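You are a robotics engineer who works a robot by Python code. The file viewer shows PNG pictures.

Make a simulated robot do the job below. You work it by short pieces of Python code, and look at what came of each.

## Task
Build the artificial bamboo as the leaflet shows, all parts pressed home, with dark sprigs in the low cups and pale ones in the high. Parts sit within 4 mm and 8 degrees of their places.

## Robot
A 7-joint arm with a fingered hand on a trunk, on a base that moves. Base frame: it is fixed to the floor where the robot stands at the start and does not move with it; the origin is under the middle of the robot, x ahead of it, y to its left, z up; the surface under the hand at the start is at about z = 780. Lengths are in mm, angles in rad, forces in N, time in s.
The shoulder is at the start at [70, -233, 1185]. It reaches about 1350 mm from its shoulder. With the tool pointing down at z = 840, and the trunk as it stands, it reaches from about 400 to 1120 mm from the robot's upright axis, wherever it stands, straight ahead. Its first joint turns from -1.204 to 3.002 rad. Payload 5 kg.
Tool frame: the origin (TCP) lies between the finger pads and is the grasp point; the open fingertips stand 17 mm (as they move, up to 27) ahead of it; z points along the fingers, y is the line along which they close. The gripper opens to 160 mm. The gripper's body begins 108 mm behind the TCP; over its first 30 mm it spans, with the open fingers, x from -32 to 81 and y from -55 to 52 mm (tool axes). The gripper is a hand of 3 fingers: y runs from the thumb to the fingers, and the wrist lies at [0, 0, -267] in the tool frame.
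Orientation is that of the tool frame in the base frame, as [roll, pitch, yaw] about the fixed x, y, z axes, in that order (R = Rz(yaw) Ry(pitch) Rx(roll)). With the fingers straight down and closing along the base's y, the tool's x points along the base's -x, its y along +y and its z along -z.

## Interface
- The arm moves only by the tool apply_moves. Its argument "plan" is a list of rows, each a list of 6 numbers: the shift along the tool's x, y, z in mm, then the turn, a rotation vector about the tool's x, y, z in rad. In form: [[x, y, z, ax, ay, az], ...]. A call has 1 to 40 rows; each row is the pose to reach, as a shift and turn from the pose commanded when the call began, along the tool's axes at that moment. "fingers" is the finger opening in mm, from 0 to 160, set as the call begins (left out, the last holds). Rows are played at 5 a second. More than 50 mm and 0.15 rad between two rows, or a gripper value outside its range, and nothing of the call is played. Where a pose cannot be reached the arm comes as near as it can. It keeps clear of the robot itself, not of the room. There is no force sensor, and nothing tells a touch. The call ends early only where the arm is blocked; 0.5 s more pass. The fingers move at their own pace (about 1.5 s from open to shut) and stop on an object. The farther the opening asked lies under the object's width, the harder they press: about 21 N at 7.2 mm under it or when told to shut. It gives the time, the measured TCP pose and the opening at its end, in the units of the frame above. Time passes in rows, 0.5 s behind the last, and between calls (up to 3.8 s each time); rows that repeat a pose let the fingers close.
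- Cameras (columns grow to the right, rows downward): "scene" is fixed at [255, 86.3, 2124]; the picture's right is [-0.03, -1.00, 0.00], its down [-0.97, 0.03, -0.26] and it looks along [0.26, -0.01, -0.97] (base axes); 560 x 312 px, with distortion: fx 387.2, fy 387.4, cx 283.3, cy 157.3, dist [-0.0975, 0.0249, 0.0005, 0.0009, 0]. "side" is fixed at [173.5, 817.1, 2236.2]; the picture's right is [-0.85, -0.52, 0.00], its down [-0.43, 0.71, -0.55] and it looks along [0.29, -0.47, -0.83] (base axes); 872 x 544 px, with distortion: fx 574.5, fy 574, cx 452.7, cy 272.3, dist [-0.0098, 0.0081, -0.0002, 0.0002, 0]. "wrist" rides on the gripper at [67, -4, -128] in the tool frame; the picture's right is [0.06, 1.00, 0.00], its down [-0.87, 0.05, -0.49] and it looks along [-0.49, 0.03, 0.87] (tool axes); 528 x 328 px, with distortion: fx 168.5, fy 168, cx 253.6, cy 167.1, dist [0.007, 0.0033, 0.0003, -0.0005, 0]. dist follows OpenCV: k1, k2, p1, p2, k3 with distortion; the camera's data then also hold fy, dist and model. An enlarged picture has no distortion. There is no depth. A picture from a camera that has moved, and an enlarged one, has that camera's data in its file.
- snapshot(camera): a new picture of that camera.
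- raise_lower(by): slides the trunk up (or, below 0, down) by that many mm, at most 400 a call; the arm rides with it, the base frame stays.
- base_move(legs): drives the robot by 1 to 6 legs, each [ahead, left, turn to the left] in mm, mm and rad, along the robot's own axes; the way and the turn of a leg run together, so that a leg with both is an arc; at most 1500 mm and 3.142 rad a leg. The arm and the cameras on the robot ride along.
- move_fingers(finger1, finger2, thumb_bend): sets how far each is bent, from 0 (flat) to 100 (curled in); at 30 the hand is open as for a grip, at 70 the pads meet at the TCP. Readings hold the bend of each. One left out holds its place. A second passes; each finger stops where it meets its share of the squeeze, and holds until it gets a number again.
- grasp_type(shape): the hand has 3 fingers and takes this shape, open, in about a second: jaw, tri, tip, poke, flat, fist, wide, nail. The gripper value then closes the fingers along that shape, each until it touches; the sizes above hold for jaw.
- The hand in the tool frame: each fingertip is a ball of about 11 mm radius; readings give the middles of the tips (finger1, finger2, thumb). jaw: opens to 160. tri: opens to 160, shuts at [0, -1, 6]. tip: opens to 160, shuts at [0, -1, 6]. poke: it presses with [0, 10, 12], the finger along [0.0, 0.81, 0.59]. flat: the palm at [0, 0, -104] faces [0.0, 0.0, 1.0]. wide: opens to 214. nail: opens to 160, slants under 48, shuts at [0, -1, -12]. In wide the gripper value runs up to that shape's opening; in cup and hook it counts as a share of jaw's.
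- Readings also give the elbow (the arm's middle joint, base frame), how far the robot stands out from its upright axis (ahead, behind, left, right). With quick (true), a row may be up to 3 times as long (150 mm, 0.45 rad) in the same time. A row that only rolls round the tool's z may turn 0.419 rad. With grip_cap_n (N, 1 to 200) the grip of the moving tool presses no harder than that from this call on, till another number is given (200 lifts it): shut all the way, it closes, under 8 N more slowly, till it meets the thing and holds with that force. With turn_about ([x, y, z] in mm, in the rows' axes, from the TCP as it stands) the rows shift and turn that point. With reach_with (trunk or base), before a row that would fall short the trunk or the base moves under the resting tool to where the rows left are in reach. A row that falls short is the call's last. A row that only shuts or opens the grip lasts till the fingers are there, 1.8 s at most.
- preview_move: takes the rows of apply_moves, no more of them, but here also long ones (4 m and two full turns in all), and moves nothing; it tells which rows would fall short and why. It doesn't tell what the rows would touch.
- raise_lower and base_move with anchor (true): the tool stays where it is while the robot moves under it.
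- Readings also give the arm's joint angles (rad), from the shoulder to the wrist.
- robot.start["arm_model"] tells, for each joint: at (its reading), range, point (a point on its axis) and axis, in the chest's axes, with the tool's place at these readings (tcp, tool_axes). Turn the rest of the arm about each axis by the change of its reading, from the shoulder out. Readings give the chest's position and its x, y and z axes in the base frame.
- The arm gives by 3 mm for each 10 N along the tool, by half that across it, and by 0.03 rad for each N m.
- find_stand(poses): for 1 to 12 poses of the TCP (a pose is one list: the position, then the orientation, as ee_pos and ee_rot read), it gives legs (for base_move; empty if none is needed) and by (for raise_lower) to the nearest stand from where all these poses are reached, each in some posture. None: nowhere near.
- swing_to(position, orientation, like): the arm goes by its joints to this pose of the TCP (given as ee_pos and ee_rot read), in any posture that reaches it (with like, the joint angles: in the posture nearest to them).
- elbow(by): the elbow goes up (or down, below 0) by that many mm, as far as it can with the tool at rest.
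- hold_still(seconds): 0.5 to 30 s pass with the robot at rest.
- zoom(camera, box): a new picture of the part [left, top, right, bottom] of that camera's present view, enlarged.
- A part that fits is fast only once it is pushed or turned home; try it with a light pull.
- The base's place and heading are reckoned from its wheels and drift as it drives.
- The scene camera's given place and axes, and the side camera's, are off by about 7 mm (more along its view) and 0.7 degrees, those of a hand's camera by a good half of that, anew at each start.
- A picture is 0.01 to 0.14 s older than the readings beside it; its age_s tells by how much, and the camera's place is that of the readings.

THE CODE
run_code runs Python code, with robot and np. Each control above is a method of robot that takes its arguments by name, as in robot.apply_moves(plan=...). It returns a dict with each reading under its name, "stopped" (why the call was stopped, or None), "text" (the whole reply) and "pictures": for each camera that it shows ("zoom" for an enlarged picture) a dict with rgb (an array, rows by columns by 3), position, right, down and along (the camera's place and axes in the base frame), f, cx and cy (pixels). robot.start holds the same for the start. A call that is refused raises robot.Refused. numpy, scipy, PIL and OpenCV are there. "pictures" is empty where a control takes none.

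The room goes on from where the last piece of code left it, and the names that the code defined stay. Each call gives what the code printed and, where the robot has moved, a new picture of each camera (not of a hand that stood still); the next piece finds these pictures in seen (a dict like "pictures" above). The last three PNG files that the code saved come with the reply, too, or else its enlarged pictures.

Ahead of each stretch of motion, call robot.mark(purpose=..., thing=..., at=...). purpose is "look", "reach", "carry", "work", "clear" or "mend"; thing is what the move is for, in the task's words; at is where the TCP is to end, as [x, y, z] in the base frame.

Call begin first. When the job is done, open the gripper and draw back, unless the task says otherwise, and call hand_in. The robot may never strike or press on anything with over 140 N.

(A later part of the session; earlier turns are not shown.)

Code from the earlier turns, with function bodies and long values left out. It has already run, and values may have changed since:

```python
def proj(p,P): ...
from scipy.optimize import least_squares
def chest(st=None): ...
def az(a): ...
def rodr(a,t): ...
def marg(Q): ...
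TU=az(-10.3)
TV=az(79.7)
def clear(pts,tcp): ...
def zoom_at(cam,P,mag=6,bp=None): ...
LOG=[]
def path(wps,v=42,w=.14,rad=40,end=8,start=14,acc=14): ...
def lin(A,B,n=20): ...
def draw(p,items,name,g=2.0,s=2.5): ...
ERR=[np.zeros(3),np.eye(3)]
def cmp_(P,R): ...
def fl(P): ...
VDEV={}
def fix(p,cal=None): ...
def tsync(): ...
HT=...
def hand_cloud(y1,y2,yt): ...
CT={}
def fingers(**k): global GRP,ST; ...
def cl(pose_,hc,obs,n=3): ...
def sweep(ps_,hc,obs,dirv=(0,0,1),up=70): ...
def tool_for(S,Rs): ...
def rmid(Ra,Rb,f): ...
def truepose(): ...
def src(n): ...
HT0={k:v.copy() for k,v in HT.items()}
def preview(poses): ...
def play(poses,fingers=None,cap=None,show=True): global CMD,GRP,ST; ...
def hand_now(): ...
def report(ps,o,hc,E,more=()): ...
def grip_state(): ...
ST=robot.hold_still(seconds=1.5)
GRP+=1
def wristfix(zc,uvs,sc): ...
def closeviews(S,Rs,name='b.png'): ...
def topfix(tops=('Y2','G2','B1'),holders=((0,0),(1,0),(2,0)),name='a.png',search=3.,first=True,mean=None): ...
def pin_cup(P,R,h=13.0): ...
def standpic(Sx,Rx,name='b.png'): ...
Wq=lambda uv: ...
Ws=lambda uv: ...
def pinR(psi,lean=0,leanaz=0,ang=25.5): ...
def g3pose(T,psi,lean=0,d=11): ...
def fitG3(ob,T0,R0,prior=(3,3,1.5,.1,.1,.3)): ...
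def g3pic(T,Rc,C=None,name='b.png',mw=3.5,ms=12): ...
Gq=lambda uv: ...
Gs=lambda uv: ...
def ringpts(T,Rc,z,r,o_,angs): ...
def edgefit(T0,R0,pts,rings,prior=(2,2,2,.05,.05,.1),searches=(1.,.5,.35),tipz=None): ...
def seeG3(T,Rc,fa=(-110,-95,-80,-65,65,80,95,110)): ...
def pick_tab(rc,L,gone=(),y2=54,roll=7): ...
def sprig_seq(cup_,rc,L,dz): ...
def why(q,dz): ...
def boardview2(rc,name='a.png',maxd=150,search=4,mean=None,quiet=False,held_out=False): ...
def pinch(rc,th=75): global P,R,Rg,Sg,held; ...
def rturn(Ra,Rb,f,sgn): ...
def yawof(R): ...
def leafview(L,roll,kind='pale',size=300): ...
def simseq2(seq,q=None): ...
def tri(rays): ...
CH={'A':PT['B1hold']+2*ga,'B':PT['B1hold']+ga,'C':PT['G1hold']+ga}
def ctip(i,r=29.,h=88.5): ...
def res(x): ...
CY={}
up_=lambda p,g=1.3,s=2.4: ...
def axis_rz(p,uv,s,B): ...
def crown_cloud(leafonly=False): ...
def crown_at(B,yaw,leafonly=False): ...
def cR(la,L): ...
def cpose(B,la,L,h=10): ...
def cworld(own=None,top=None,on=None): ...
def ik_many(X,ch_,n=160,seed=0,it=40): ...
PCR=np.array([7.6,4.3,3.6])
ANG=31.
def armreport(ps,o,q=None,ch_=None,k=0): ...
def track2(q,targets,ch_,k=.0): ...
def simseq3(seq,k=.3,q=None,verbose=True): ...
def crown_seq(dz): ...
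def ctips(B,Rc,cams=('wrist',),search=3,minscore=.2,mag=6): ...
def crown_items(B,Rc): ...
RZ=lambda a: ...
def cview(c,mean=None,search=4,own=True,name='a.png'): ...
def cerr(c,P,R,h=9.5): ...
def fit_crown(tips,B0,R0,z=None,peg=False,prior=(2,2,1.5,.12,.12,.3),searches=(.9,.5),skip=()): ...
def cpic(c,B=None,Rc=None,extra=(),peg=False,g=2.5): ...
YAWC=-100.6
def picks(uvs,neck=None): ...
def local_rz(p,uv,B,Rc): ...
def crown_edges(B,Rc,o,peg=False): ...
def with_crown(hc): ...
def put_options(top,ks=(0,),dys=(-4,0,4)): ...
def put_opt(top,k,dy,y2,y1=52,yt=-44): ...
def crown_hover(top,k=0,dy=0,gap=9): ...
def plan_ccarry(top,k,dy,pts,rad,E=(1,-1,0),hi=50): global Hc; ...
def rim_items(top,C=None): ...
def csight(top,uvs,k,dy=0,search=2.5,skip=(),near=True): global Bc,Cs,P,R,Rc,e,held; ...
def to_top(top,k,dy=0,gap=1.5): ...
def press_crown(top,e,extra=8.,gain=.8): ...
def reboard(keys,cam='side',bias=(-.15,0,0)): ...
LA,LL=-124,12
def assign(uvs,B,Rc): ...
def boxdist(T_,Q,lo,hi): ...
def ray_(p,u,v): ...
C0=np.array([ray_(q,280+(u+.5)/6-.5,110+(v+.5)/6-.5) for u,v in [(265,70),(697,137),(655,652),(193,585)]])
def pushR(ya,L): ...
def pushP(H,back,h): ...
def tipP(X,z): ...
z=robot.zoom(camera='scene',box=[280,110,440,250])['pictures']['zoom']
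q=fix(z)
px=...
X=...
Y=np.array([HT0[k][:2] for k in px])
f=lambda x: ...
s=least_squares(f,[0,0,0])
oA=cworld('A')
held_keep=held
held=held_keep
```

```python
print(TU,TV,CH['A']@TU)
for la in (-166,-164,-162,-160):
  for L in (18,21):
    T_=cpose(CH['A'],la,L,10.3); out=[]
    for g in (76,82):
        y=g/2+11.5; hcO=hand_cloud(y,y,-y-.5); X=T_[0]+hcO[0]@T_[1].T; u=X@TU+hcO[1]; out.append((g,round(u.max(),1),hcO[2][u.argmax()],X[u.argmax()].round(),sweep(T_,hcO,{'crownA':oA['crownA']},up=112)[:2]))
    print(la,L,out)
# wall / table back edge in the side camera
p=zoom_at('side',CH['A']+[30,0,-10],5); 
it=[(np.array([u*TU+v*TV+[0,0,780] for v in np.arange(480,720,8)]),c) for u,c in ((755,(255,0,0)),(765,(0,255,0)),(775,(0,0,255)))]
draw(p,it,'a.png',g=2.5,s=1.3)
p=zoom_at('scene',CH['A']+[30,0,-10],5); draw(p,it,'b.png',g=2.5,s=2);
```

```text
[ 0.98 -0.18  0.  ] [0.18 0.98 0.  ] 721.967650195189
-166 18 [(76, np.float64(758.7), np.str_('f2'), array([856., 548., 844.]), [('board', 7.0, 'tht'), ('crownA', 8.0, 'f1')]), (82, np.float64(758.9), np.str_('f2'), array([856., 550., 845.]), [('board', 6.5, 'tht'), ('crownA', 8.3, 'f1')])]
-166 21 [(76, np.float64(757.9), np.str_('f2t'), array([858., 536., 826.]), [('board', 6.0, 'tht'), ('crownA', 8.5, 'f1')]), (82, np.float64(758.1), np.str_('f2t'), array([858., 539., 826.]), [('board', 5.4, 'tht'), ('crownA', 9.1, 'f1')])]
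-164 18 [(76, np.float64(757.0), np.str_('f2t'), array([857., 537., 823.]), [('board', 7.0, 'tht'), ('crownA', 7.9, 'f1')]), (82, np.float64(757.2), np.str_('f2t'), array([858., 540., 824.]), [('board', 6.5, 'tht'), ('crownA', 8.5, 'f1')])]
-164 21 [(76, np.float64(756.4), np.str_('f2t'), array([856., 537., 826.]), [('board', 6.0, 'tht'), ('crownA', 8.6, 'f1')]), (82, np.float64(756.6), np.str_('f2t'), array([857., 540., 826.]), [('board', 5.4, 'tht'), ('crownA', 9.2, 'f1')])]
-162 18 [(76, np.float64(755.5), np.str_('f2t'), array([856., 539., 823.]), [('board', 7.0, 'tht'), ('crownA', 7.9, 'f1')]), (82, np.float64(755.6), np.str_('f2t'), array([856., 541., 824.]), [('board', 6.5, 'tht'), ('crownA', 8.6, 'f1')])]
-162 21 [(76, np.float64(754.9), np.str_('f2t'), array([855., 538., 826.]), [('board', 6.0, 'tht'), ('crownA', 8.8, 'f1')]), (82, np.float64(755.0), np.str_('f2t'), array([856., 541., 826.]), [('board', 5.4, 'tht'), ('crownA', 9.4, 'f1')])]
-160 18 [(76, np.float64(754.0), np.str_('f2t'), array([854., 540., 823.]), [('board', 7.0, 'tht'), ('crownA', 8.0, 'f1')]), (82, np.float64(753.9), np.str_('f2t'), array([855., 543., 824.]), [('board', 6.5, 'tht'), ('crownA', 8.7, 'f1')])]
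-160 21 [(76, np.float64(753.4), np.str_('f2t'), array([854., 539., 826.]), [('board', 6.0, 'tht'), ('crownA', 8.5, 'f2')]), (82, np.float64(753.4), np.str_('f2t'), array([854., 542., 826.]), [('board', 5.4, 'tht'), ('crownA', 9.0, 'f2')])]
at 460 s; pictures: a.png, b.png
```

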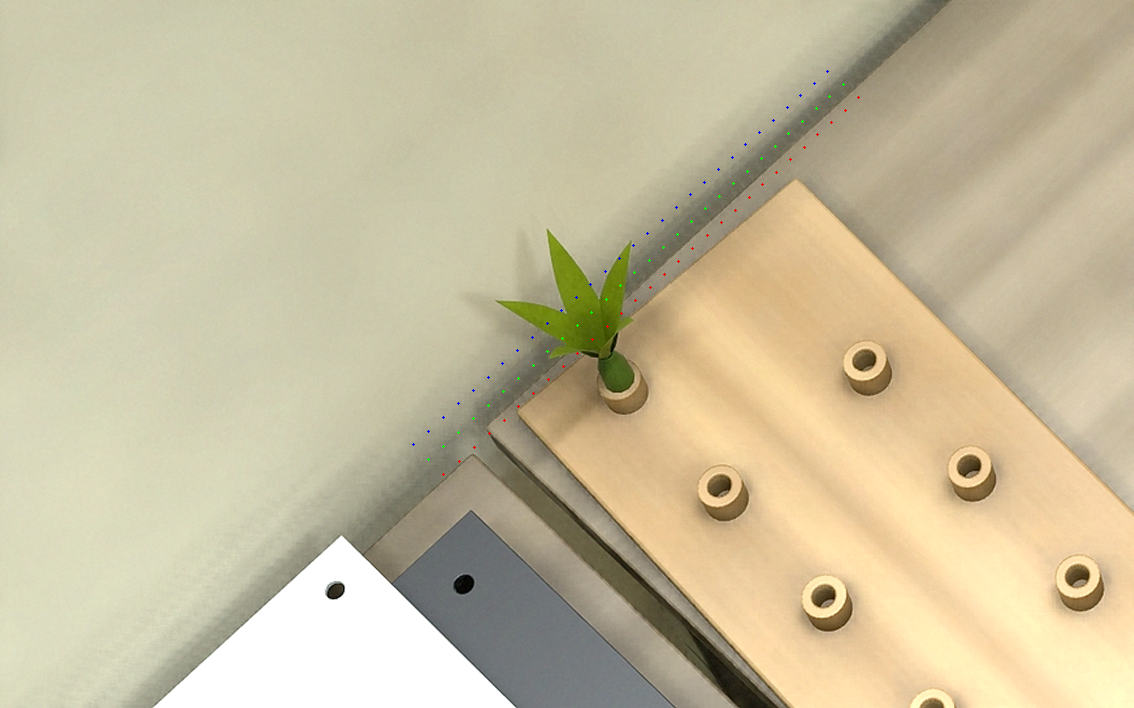

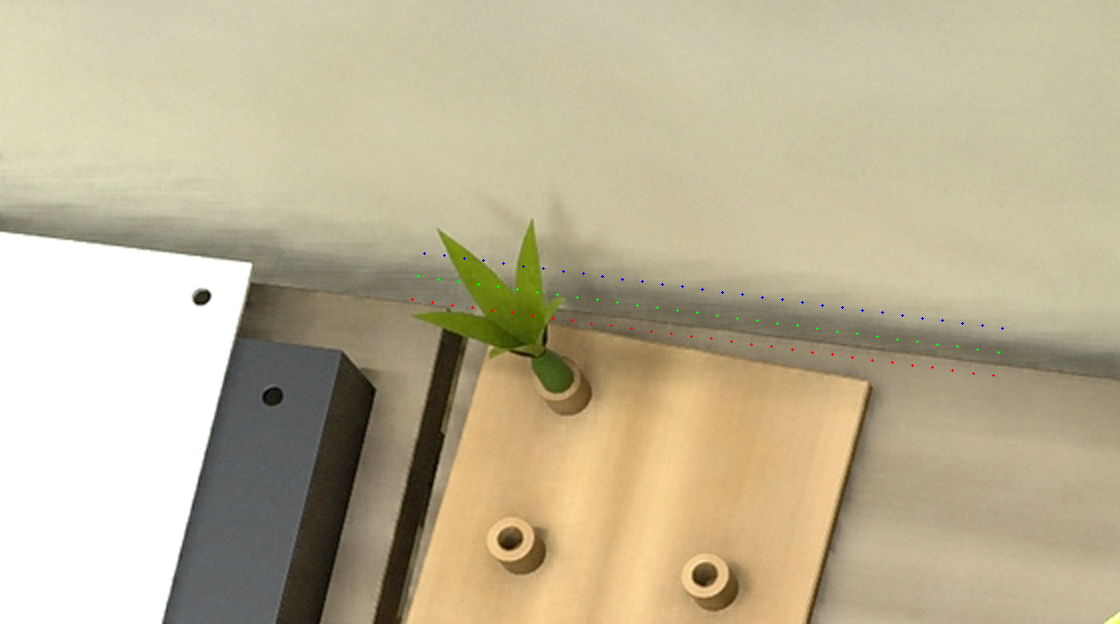

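```python
LA,LL=-164,20; TA=cpose(CH['A'],LA,LL,10.3); tsync(); P0,R0=truepose(); o=cworld(); hc=hand_now(); E=ERR[0]
print(TA[0],P0)
HA=(TA[0]+[0,0,118],TA[1])
def route(pts,rad):
    wps=[(P0+[-8,2,4],R0)]+[(np.array(p,float),rmid(R0,HA[1],f)) for p,f in pts]+[HA]
    ps=path([cmp_(*w) for w in wps],rad=[5]+rad,v=46,start=8,end=8,acc=12)
    report(ps,o,hc,E,[cmp_(*TA)]); armreport(ps,o); tr=track2(ST['joint angles'],ps+lin(ps[-1],cmp_(*TA),3),chest(ST),.3); print([round(float(marg(x[0])),2) for x in tr], tr[-1][0]); return ps
ps=route([((505,-60,880),.03),((400,-20,930),.15),((400,200,960),.45),((480,440,980),.75),((750,490,985),1)],[40,60,90,90,60])
ps=route([((505,-60,890),.03),((420,-20,980),.15),((420,200,1040),.45),((500,430,1050),.75),((750,490,1000),1)],[40,60,90,90,60])
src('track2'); print(robot.start['arm_model'])
```

```text
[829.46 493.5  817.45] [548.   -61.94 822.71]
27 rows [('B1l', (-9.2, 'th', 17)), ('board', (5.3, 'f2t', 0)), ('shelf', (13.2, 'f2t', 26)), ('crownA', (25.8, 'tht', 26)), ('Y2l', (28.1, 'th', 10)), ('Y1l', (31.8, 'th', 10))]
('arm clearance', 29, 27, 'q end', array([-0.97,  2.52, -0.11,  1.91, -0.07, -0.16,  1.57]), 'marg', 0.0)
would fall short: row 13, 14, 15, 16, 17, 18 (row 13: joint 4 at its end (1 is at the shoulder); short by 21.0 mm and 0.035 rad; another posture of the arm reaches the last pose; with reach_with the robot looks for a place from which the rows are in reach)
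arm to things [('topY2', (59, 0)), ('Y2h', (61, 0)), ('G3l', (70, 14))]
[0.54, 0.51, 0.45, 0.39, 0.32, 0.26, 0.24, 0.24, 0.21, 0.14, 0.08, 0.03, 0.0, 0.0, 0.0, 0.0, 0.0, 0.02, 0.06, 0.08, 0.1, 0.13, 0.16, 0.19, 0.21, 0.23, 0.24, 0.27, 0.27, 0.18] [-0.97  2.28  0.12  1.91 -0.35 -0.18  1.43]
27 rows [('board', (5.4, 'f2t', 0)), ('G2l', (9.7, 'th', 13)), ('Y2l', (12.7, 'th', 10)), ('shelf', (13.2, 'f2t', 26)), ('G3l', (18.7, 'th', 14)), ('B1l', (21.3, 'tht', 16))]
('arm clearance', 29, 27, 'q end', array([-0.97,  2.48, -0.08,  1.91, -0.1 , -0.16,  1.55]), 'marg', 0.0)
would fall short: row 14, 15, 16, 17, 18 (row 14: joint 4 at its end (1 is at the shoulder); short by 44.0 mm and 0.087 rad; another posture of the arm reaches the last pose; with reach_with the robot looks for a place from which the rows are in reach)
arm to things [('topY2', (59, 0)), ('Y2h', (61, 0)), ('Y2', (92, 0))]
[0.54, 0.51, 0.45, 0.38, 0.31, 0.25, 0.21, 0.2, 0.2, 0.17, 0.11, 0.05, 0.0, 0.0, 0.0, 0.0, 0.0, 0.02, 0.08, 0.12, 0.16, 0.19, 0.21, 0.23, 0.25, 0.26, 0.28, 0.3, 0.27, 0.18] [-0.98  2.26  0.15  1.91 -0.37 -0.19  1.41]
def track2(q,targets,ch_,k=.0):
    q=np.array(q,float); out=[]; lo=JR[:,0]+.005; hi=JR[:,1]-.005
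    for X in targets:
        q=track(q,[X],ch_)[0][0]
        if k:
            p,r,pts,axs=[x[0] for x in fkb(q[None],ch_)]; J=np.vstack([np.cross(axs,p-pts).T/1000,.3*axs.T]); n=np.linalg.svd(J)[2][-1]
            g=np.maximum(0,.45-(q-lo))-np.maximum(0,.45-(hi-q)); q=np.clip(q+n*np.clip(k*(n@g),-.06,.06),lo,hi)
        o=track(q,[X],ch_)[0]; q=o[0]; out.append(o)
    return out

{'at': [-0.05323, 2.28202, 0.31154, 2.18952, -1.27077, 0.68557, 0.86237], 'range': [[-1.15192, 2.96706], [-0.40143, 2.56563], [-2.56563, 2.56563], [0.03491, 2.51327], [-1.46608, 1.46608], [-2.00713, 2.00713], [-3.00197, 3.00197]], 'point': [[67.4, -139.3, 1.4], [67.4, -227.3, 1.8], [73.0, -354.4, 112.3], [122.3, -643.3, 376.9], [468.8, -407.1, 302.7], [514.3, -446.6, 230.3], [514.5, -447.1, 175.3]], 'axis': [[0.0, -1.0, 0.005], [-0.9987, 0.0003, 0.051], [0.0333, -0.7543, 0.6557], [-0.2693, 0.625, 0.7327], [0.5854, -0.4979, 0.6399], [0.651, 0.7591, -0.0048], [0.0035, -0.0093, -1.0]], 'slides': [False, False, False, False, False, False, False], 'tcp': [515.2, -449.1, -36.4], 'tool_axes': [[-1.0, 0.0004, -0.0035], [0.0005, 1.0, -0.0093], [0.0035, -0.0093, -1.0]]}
at 460 s; pictures: scene, wrist, side
```

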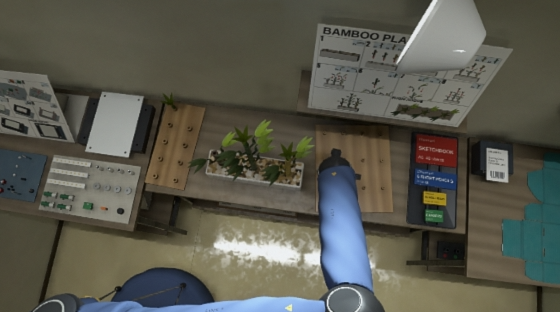

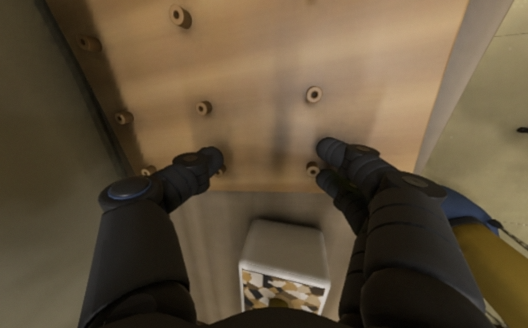

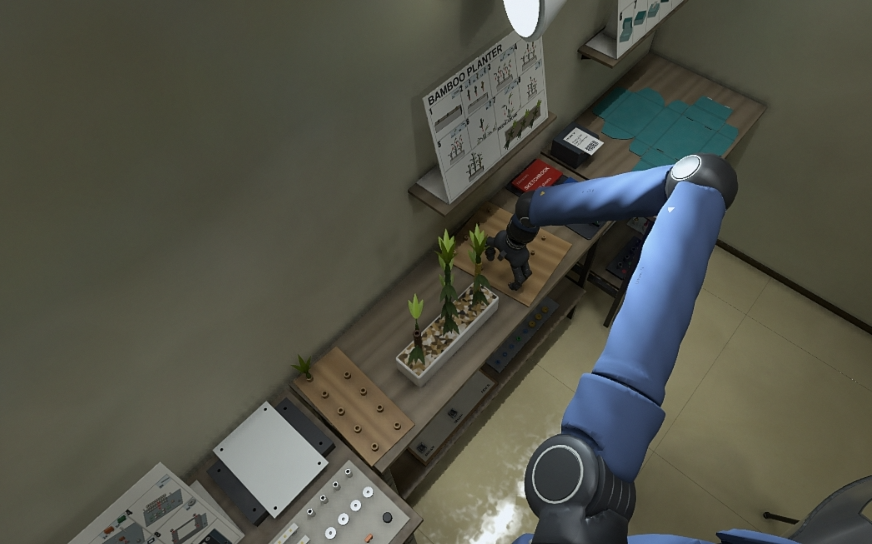

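```python
def route(pts,rad,ex=True):
    wps=[(P0+[-8,2,4],R0)]+[(np.array(p,float),rodr(az(la+90),np.radians(L))@Rflat(f)) for p,f,la,L in pts]+[HA]
    ps=path([cmp_(*w) for w in wps],rad=[5]+rad,v=46,start=8,end=8,acc=12)
    report(ps,o,hc,E,[cmp_(*TA)]); armreport(ps,o); tr=track2(ST['joint angles'],ps+lin(ps[-1],cmp_(*TA),3),chest(ST),.3); print([round(float(marg(x[0])),2) for x in tr], tr[-1][0]); return ps
def Rflat(f): return pushR(165-90*f,0)
print([ (l[0].round(),np.round(l[4],2)) for l in LOG[-22:] if l[0][1]>400])
ps=route([((510,-62,890),.02,165,13),((470,-30,1180),.15,165,3),((520,170,1275),.4,0,8),((660,380,1240),.75,0,4),((800,490,1020),1,-164,17)],[40,90,90,90,60])
ps=route([((505,-60,890),.02,165,12),((420,0,1020),.15,-45,5),((440,200,1100),.45,-45,18),((600,400,1120),.75,-20,10),((800,490,1010),1,-164,17)],[40,90,90,90,60])
ps=route([((505,-60,890),.02,165,12),((410,0,1020),.25,-45,5),((420,210,1080),.6,-45,20),((580,410,1100),.85,-20,12),((800,490,1010),1,-164,17)],[40,90,90,90,60])
```

```text
[(array([ 749.,  447., 1137.]), array([-0.65,  2.05,  0.2 ,  1.92, -0.86,  0.34, -0.38])), (array([747., 446., 817.]), array([-0.94,  2.07,  0.25,  1.83, -0.67,  0.26, -0.39])), (array([747., 448., 819.]), array([-0.93,  2.07,  0.25,  1.84, -0.67,  0.25, -0.38])), (array([745., 448., 856.]), array([-0.8 ,  2.03,  0.22,  1.91, -0.73,  0.21, -0.39])), (array([766., 514., 937.]), array([-0.68,  2.17,  0.17,  2.02, -0.65,  0.13,  0.74])), (array([764., 512., 820.]), array([-0.94,  2.16,  0.22,  1.95, -0.5 ,  0.01,  0.7 ])), (array([766., 512., 818.]), array([-0.94,  2.16,  0.22,  1.95, -0.5 ,  0.01,  0.7 ])), (array([765., 513., 855.]), array([-0.84,  2.17,  0.19,  2.  , -0.54,  0.01,  0.72]))]
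31 rows [('board', (5.4, 'f2t', 0)), ('shelf', (13.2, 'f2t', 30)), ('crownA', (25.8, 'tht', 30)), ('topG3', (27.3, 'tht', 16)), ('Y1h', (41.4, 'palm', 0)), ('planter', (62.7, 'f2', 0))]
('arm clearance', 30, 34, 'q end', array([-1.03,  2.13,  0.33,  1.9 , -0.52, -0.22,  1.33]), 'marg', 0.04)
every row is in reach
arm to things [('topY2', (59, 0)), ('Y2h', (61, 0)), ('Y2', (92, 0))]
[0.54, 0.51, 0.46, 0.4, 0.36, 0.32, 0.28, 0.24, 0.21, 0.19, 0.18, 0.17, 0.17, 0.16, 0.16, 0.18, 0.21, 0.24, 0.26, 0.27, 0.31, 0.36, 0.4, 0.42, 0.44, 0.44, 0.44, 0.44, 0.44, 0.42, 0.41, 0.32, 0.23, 0.14] [-1.01  2.17  0.26  1.9  -0.47 -0.21  1.36]
27 rows [('topG3', (-11.3, 'palm', 12)), ('G3l', (-9.6, 'th', 14)), ('board', (5.4, 'f2t', 0)), ('Y2l', (12.6, 'tht', 11)), ('shelf', (13.2, 'f2t', 26)), ('G3', (13.3, 'th', 13))]
('arm clearance', 30, 30, 'q end', array([-1.06,  2.09,  0.39,  1.9 , -0.57, -0.23,  1.31]), 'marg', 0.0)
every row is in reach
arm to things [('topY2', (59, 0)), ('Y2h', (61, 0)), ('Y2', (92, 0))]
[0.54, 0.51, 0.46, 0.4, 0.37, 0.33, 0.31, 0.3, 0.3, 0.26, 0.24, 0.23, 0.23, 0.22, 0.2, 0.18, 0.19, 0.28, 0.36, 0.4, 0.42, 0.44, 0.47, 0.48, 0.44, 0.41, 0.39, 0.31, 0.22, 0.14] [-1.02  2.15  0.29  1.9  -0.49 -0.21  1.35]
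27 rows [('G3l', (-11.1, 'th', 14)), ('G2l', (-5.8, 'tht', 14)), ('board', (5.5, 'f2t', 0)), ('topG3', (7.7, 'palm', 13)), ('shelf', (13.2, 'f2t', 26)), ('Y2l', (21.0, 'th', 12))]
('arm clearance', 30, 30, 'q end', array([-1.06,  2.09,  0.39,  1.9 , -0.57, -0.23,  1.31]), 'marg', 0.0)
every row is in reach
arm to things [('topY2', (59, 0)), ('Y2h', (62, 0)), ('topG3', (76, 12))]
[0.54, 0.51, 0.46, 0.4, 0.36, 0.32, 0.3, 0.29, 0.29, 0.26, 0.24, 0.24, 0.23, 0.21, 0.17, 0.11, 0.09, 0.2, 0.3, 0.38, 0.42, 0.44, 0.47, 0.48, 0.43, 0.4, 0.38, 0.3, 0.22, 0.13] [-1.02  2.14  0.3   1.9  -0.5  -0.21  1.34]
at 460 s; pictures: scene, wrist, side
```

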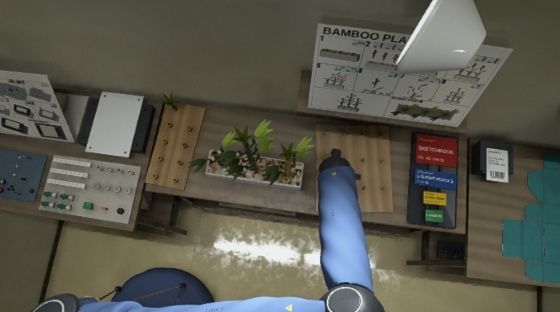

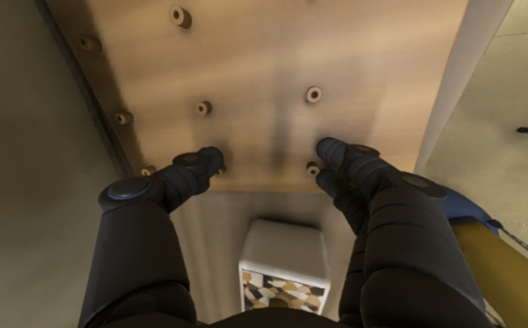

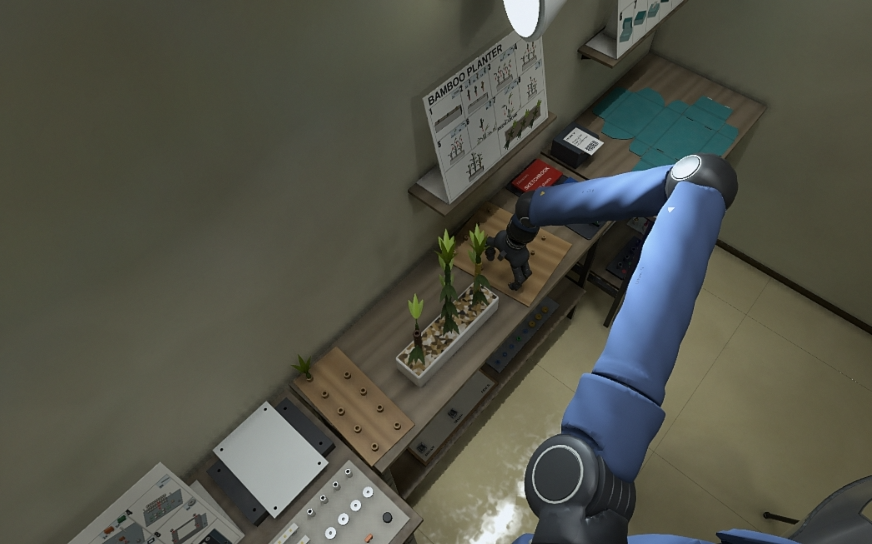

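```python
ps=route([((510,-62,890),.02,165,13),((475,-30,1180),.15,165,2),((525,170,1280),.4,0,8),((665,380,1240),.75,0,4),((800,490,1020),1,-164,17)],[40,90,90,90,60])
tr=track2(ST['joint angles'],ps,chest(ST),.3); print([round(float(clear(x[1][None],x[3])[0])) for x in tr])
assert preview(ps).startswith('every row')
robot.mark(purpose='reach',thing='crown',at=fl(TA[0]))
play(ps)
P,R=cview('A'); print(P,HA[0],ST['fingertips'])
```

```text
31 rows [('board', (5.4, 'f2t', 0)), ('shelf', (13.2, 'f2t', 30)), ('crownA', (25.8, 'tht', 30)), ('topG3', (31.1, 'tht', 16)), ('Y1h', (41.4, 'palm', 0)), ('planter', (62.7, 'f2', 0))]
('arm clearance', 30, 34, 'q end', array([-1.03,  2.12,  0.33,  1.9 , -0.53, -0.22,  1.33]), 'marg', 0.03)
every row is in reach
arm to things [('topY2', (59, 0)), ('Y2h', (61, 0)), ('Y2', (92, 0))]
[0.54, 0.51, 0.46, 0.4, 0.36, 0.32, 0.29, 0.26, 0.22, 0.2, 0.19, 0.18, 0.17, 0.16, 0.16, 0.18, 0.21, 0.24, 0.25, 0.27, 0.31, 0.36, 0.4, 0.42, 0.44, 0.44, 0.44, 0.44, 0.44, 0.42, 0.41, 0.32, 0.23, 0.14] [-1.01  2.17  0.27  1.9  -0.48 -0.21  1.36]
[110, 117, 122, 119, 112, 113, 122, 94, 71, 62, 73, 93, 115, 140, 172, 173, 160, 145, 130, 115, 109, 102, 90, 79, 67, 58, 48, 40, 35, 31, 30]
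t 466.8 rows 31 tcp [829.8 490.8 934.1] err [ 0.69 -1.22 -0.14] rot err(mrad) [-2. -2. -5.] gap 88.2 q [-0.72  2.12  0.23  2.   -0.67 -0.13  1.39] elb [ 503.  192. 1539.]
view dev [1.62 1.45 1.2 ] [ 0.6 -1.5 -2.2] cost 3.0 [('A', 0.3), ('B', 0.2), ('C', 0.1), ('A0', 0.3), ('A1', 0.3), ('A2', 0.3), ('A4', 0.2)] true-cmd [ 2.42  0.45 -0.68] [-5.  4. -3.]
[831.53 492.47 933.56] [829.46 493.5  935.45] [[14.7, 58.5, 5.3], [-15.2, 59.4, 8.4], [-0.1, -44.0, 4.7]]
at 467 s; pictures: scene, wrist, side, a.png
```

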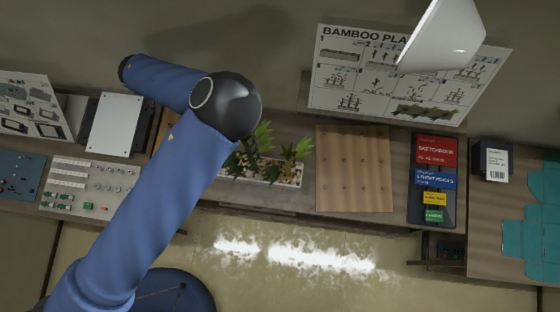

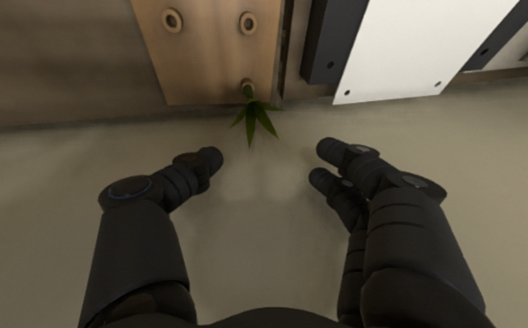

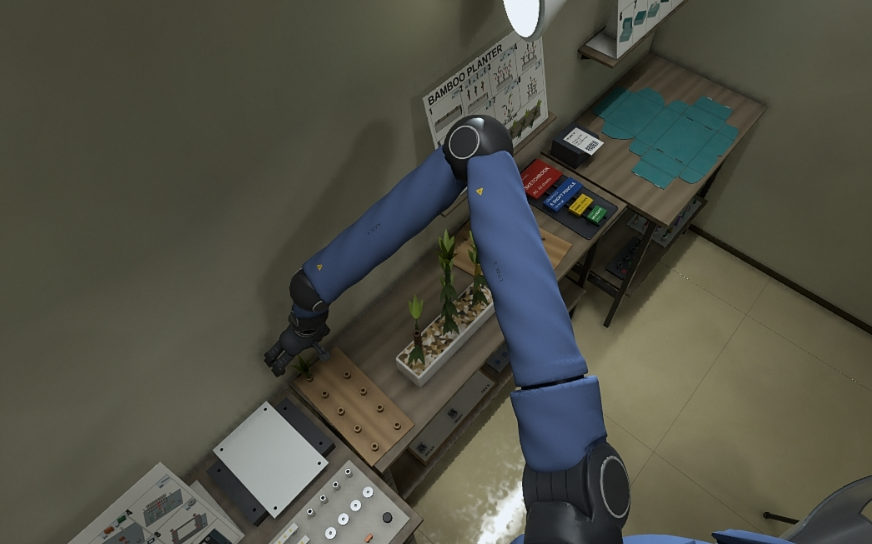

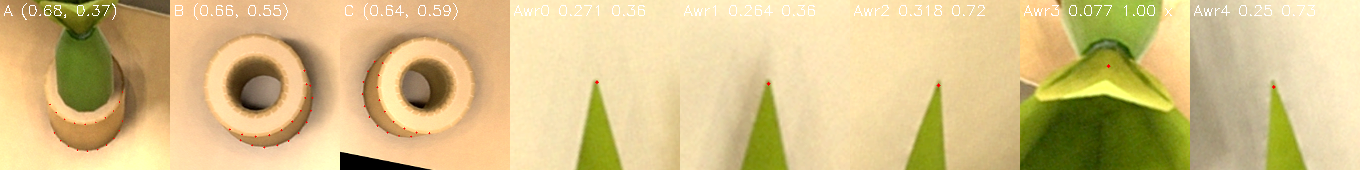

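```python
tsync(); E=ERR[0]; mA=VDEV[GRP].copy()
ps=path([cmp_(TA[0]+[0,0,85],TA[1]),cmp_(TA[0]+[0,0,.5],TA[1])],v=24,rad=15,start=10,end=4,acc=8)
report(ps,cworld('A'),hand_cloud(52.5,52.5,-53),E); print([round(float(marg(x[0])),2) for x in track2(ST['joint angles'],ps,chest(ST),.3)])
assert preview(ps).startswith('every row')
play(ps,fingers=82)
P,R=cview('A',mean=mA*.7); cerr('A',P,R); print(ST['fingertips'],cl((P,R),hand_now(),cworld('A')))
```

```text
8 rows [('board', (6.0, 'tht', 7)), ('crownA', (8.8, 'f1', 7)), ('shelf', (12.0, 'f2t', 0)), ('box', (31.1, 'f1t', 4))]
('arm clearance', 30, 0, 'q end', array([-0.99,  2.14,  0.27,  1.92, -0.49, -0.21,  1.34]), 'marg', 0.16)
every row is in reach
[0.41, 0.37, 0.32, 0.27, 0.23, 0.2, 0.18, 0.17]
t 468.8 rows 8 tcp [828.  492.6 818. ] err [ 0.96 -0.45 -0.64] rot err(mrad) [-3.  0.  0.] gap 82.3 q [-0.99  2.14  0.28  1.93 -0.5  -0.22  1.35] elb [ 546.  220. 1476.]
view dev [1.88 0.21 2.94] [ 1.6 -1.6 -1.5] cost 1.9 [('B', 0.2), ('C', 0.2), ('A0', 0.1), ('A1', 0.5), ('A3', 0.2)] true-cmd [ 3.69  0.88 -2.39] [-6.  7. -2.]
stem from pinch point: toward lean, toward thumb, up [1.32 0.06 0.4 ]
[[14.9, 51.5, 6.1], [-15.5, 51.2, 7.4], [-0.2, -52.7, 5.2]] [('board', 4.1, 'tht'), ('crownA', 8.2, 'f1'), ('shelf', 12.3, 'f2t')]
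at 469 s; pictures: scene, wrist, side, a.png
```

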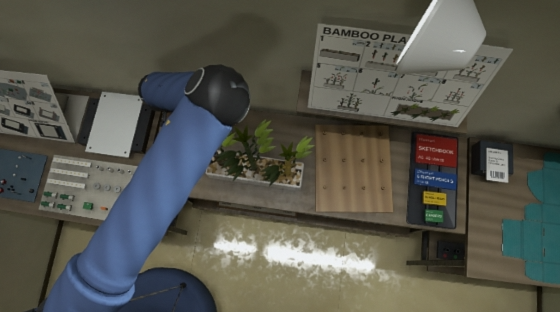

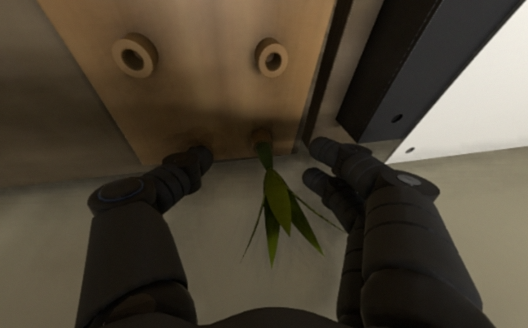

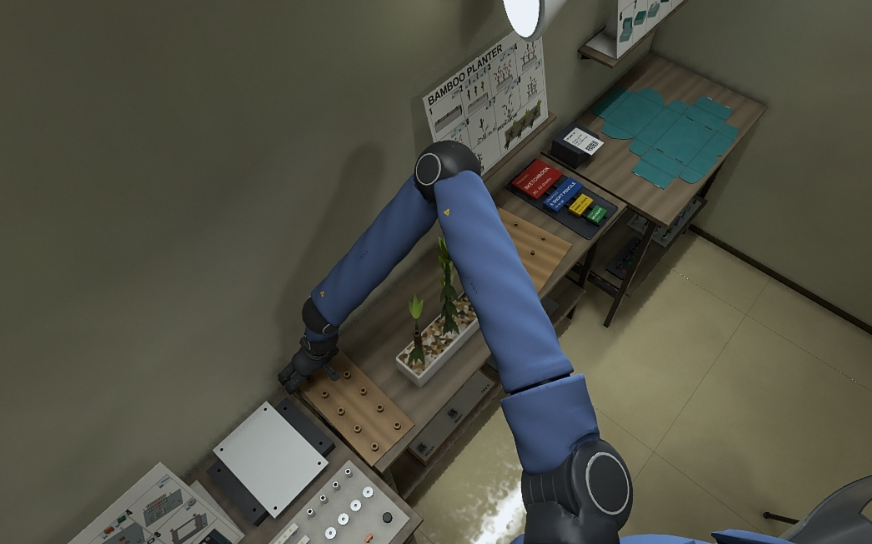

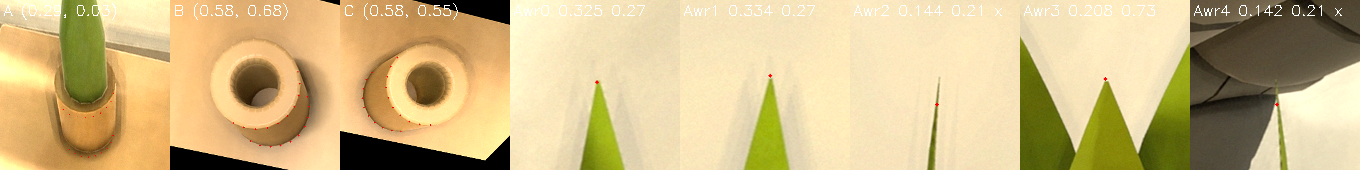

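```python
cpic('A',g=3.5)
```

```text
at 469 s; pictures: b.png
```

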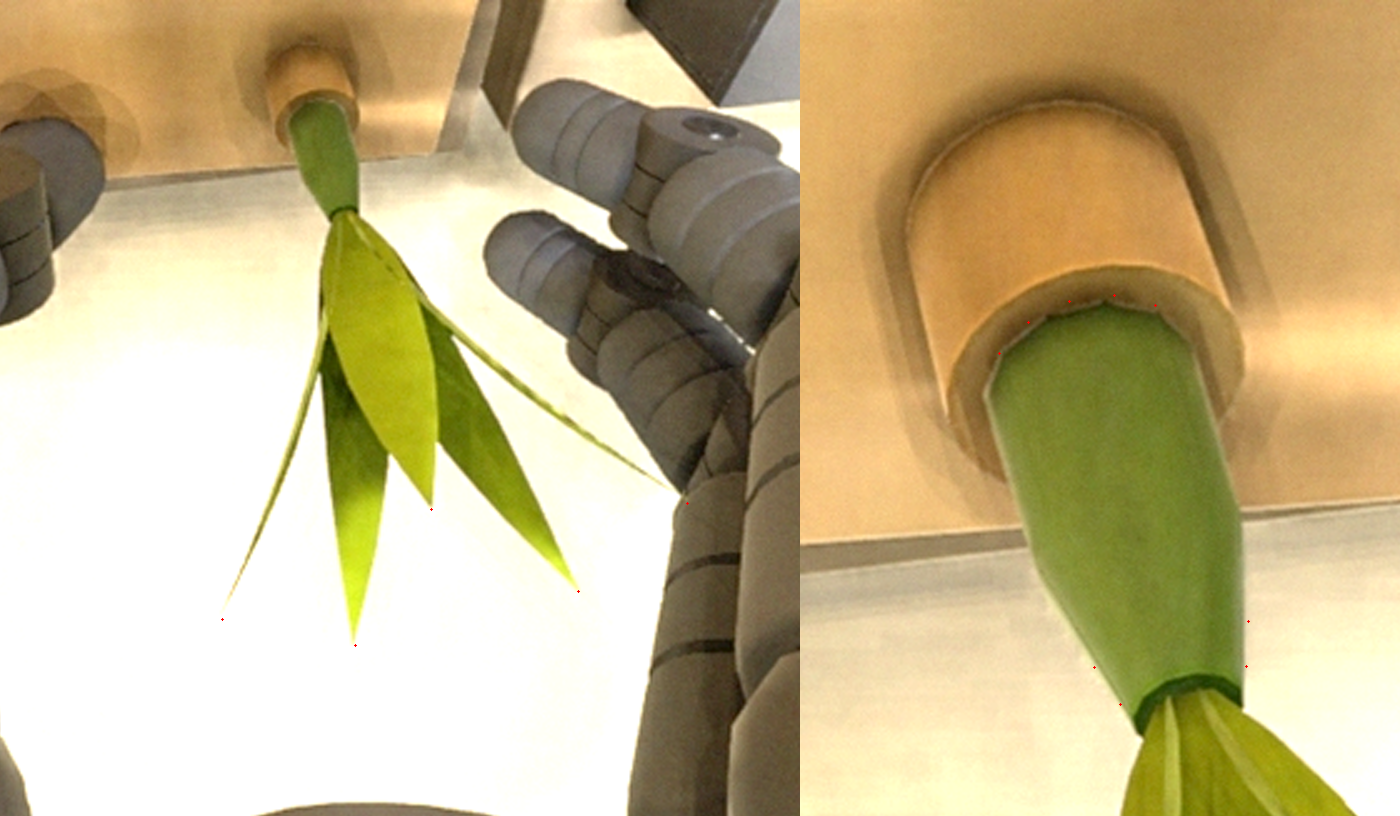

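```python
m0=VDEV[GRP].copy(); fingers(finger1=76,finger2=46,thumb_bend=72); VDEV[GRP]=m0
P,R=cview('A',mean=m0,own=False,search=2.5); cpic('A',g=3); grip_state()
```

```text
bend [68.0, 46.0, 70.0] tips [[15.0, 17.1, 3.5], [-14.5, 58.9, 7.3], [0.0, -8.1, 3.8]] gap 14.0
view dev [0.66 0.49 1.95] [ 1.8 -1.5 -2.2] cost 0.3 [('B', 0.1), ('C', 0.1)] true-cmd [ 3.01  0.26 -2.84] [-6.  5. -3.]
pinch line ahead of stem 2.2 height 9.1 tips in sprig axes [ -2.73 -13.17  11.54] [ 7.65 13.83  6.72]
at 471 s; pictures: scene, wrist, side, a.png, b.png
```

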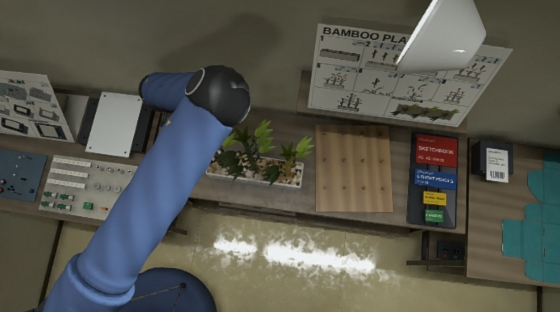

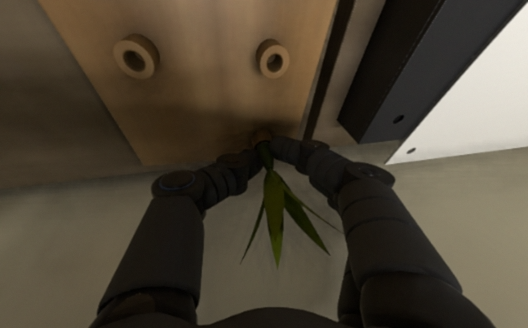

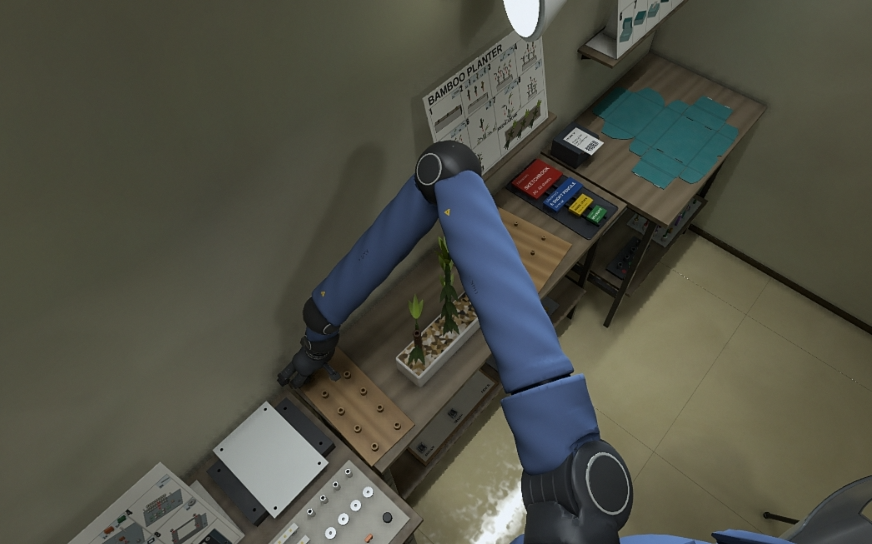

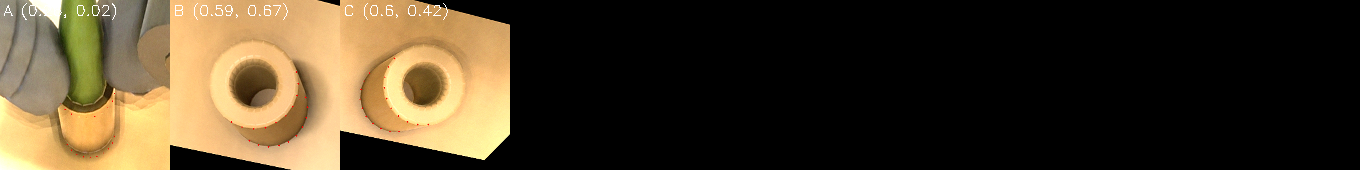

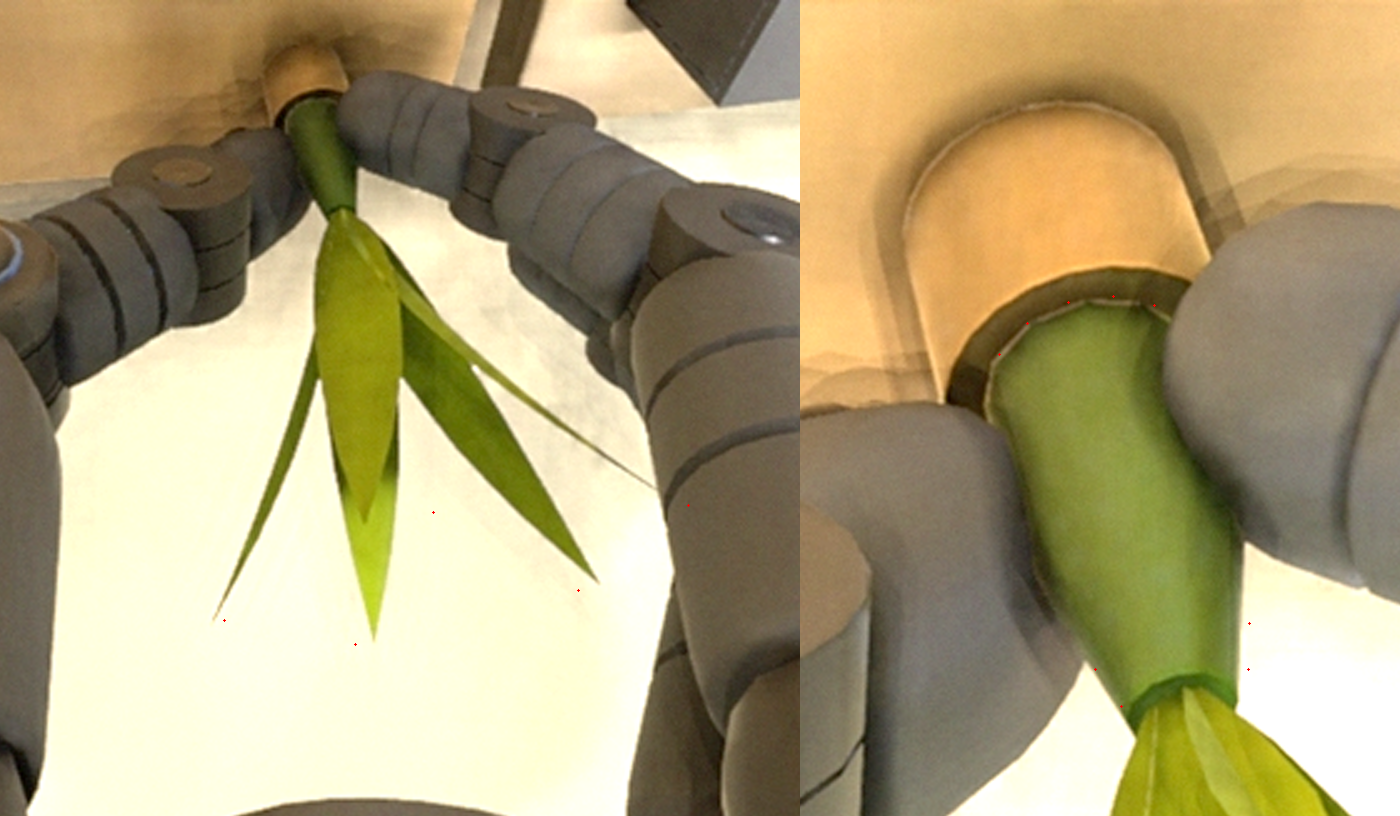

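```python
uvs=assign([(214,619),(374,642),(598,584),(363,524)],CH['A'],RZ(CY['A'])); print(uvs)
Bc,Rc=fit_crown(picks(uvs),CH['A'],RZ(CY['A']),cpic.z,skip=(0,8))
P,R=truepose(); held=(R.T@(Bc-P),R.T@Rc); grip_state(); cpic(None,Bc,Rc,g=3)
ON=set()
for k in (-1,):
  for dy in (-4,0,4):
    Tp=tool_for(CT['B1'],RZ(YAWC+72*k+dy)); print('lean az',np.degrees(np.arctan2(-Tp[1][1,2],-Tp[1][0,2])).round(),np.degrees(np.arccos(-Tp[1][2,2])).round(1))
    for y2 in (58,88): put_opt('B1',k,dy,y2)
```

```text
{2: (np.float64(214.0), np.float64(619.0)), 1: (np.float64(374.0), np.float64(642.0)), 0: (np.float64(598.0), np.float64(584.0)), 3: (np.float64(363.0), np.float64(524.0))}
tips [0.62, 0.24, 0.13, 0.25] edges [-0.   -0.14 -0.14  0.01  0.08  0.05 -0.02 -0.04 -0.  ] seat [825.04 500.07 802.1 ] tilt [-0.64 -1.05] yaw -93.0 peg sd [0.24 0.16 0.18]
pinch line ahead of stem -0.5 height 8.9 tips in sprig axes [-13.99  -4.31   8.8 ] [13.74  5.23  8.92]
lean az 110.0 19.0
B1 -1 -4 f2 58 put [('B1h', -0.5, 'f2t'), ('B1l', 22.3, 'tht')] own [('own', 1.9, 'f1')] exit [('B1h', -0.1, 'f2t'), ('own', 5.3, 'f1'), ('G2l', 14.2, 'tht')]
B1 -1 -4 f2 88 put [('B1h', 11.2, 'f1t'), ('B1l', 22.3, 'tht')] own [('own', 1.9, 'f1')] exit [('own', 5.3, 'f1'), ('G2l', 14.2, 'tht'), ('G1l', 15.5, 'tht')]
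lean az 114.0 19.0
B1 -1 0 f2 58 put [('B1h', 3.4, 'f2t'), ('G2l', 21.5, 'th')] own [('own', 1.9, 'f1')] exit [('B1h', 3.6, 'f2t'), ('own', 5.3, 'f1'), ('G2l', 11.1, 'tht')]
B1 -1 0 f2 88 put [('B1h', 12.1, 'f1t'), ('G2l', 21.5, 'th')] own [('own', 1.9, 'f1')] exit [('own', 5.3, 'f1'), ('G2l', 11.1, 'tht'), ('G1l', 12.5, 'tht')]
lean az 118.0 19.0
B1 -1 4 f2 58 put [('B1h', 7.2, 'f2t'), ('G2l', 18.4, 'th')] own [('own', 1.9, 'f1')] exit [('own', 5.3, 'f1'), ('B1h', 7.4, 'f2t'), ('G2l', 8.1, 'tht')]
B1 -1 4 f2 88 put [('B1h', 13.0, 'f1t'), ('G2l', 18.4, 'th')] own [('own', 1.9, 'f1')] exit [('own', 5.3, 'f1'), ('G2l', 8.1, 'tht'), ('G1l', 9.8, 'tht')]
at 471 s; pictures: b.png
```

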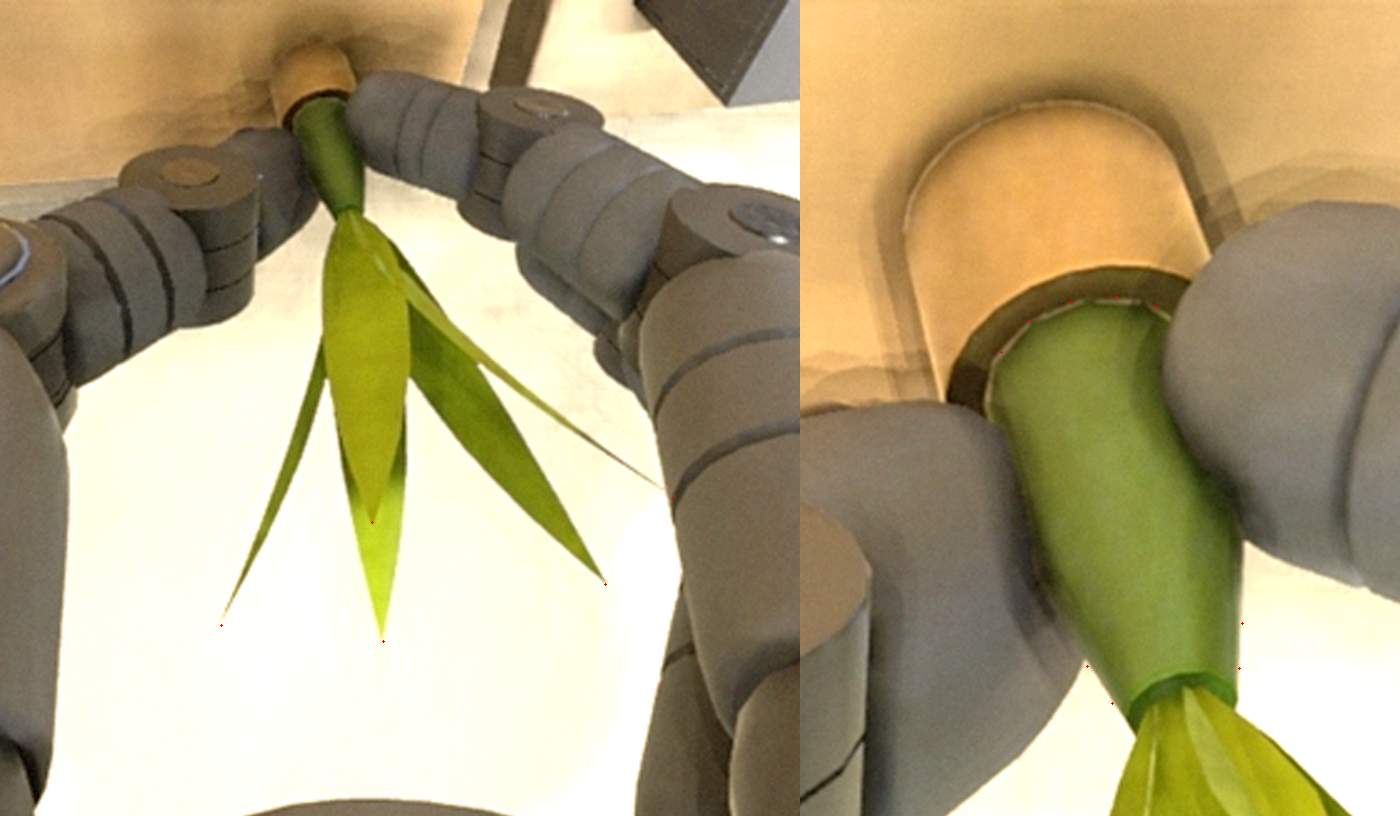

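```python
for y2 in (58,70,80,90,100):
    hcx=hand_cloud(17,y2,-8); X=P+hcx[0]@R.T; m=np.array([t.startswith('f2') for t in hcx[2]]); u=(X@TU+hcx[1])[m]
    print(y2,u.max().round(1),cl((P,R),tuple(a[m] for a in hcx),cworld(),3)); 
for y2 in (66,74,80): put_opt('B1',-1,0,y2)
for y2 in (66,74,80): put_opt('B1',-1,2,y2)
# wall place from the crown's/hand's picture: table back edge and wall shading
p=zoom_at('side',P+[20,30,30],6); draw(p,[],'a.png',g=2.5,s=1.2);
```

```text
58 757.7 [('shelf', 13.3, 'f2t'), ('board', 27.4, 'f2t'), ('box', 29.3, 'f2')]
70 758.4 [('shelf', 12.6, 'f2t'), ('box', 27.0, 'f2'), ('board', 29.5, 'f2t')]
80 758.9 [('shelf', 12.1, 'f2t'), ('box', 24.8, 'f2t'), ('board', 31.2, 'f2t')]
90 759.5 [('shelf', 11.5, 'f2t'), ('box', 24.6, 'f2t'), ('board', 33.0, 'f2t')]
100 760.0 [('shelf', 11.0, 'f2t'), ('box', 26.0, 'f2t'), ('board', 34.7, 'f2t')]
B1 -1 0 f2 66 put [('B1h', 8.2, 'f2t'), ('G2l', 21.5, 'th')] own [('own', 1.9, 'f1')] exit [('own', 5.3, 'f1'), ('B1h', 8.3, 'f2t'), ('G2l', 11.1, 'tht')]
B1 -1 0 f2 74 put [('B1h', 12.1, 'f1t'), ('G2l', 21.5, 'th')] own [('own', 1.9, 'f1')] exit [('own', 5.3, 'f1'), ('G2l', 11.1, 'tht'), ('G1l', 12.5, 'tht')]
B1 -1 0 f2 80 put [('B1h', 12.1, 'f1t'), ('G2l', 21.5, 'th')] own [('own', 1.9, 'f1')] exit [('own', 5.3, 'f1'), ('G2l', 11.1, 'tht'), ('G1l', 12.5, 'tht')]
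B1 -1 2 f2 66 put [('B1h', 10.3, 'f2t'), ('G2l', 20.0, 'th')] own [('own', 1.9, 'f1')] exit [('own', 5.3, 'f1'), ('G2l', 9.6, 'tht'), ('B1h', 10.4, 'f2t')]
B1 -1 2 f2 74 put [('B1h', 12.6, 'f1t'), ('G2l', 20.0, 'th')] own [('own', 1.9, 'f1')] exit [('own', 5.3, 'f1'), ('G2l', 9.6, 'tht'), ('G1l', 11.1, 'tht')]
B1 -1 2 f2 80 put [('B1h', 12.6, 'f1t'), ('G2l', 20.0, 'th')] own [('own', 1.9, 'f1')] exit [('own', 5.3, 'f1'), ('G2l', 9.6, 'tht'), ('G1l', 11.1, 'tht')]
at 471 s; pictures: a.png
```

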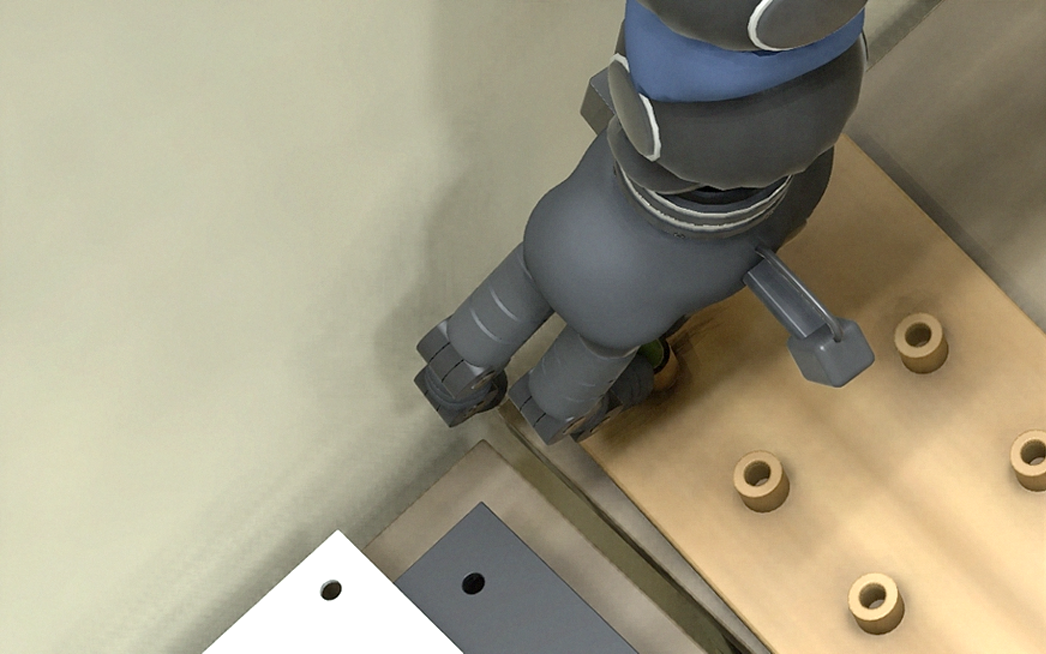

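```python
m0=VDEV[GRP].copy(); fingers(finger2=34); VDEV[GRP]=m0
P,R=truepose(); cpic(None,P+R@held[0],R@held[1],g=3); grip_state()
```

```text
bend [69.0, 34.0, 70.0] tips [[14.7, 14.8, 2.4], [-14.3, 82.2, 6.7], [0.2, -10.9, 4.1]] gap 14.5
pinch line ahead of stem 0.8 height 8.9 tips in sprig axes [-11.59  -4.79   9.57] [16.39  4.63  8.15]
at 472 s; pictures: scene, wrist, side, b.png
```

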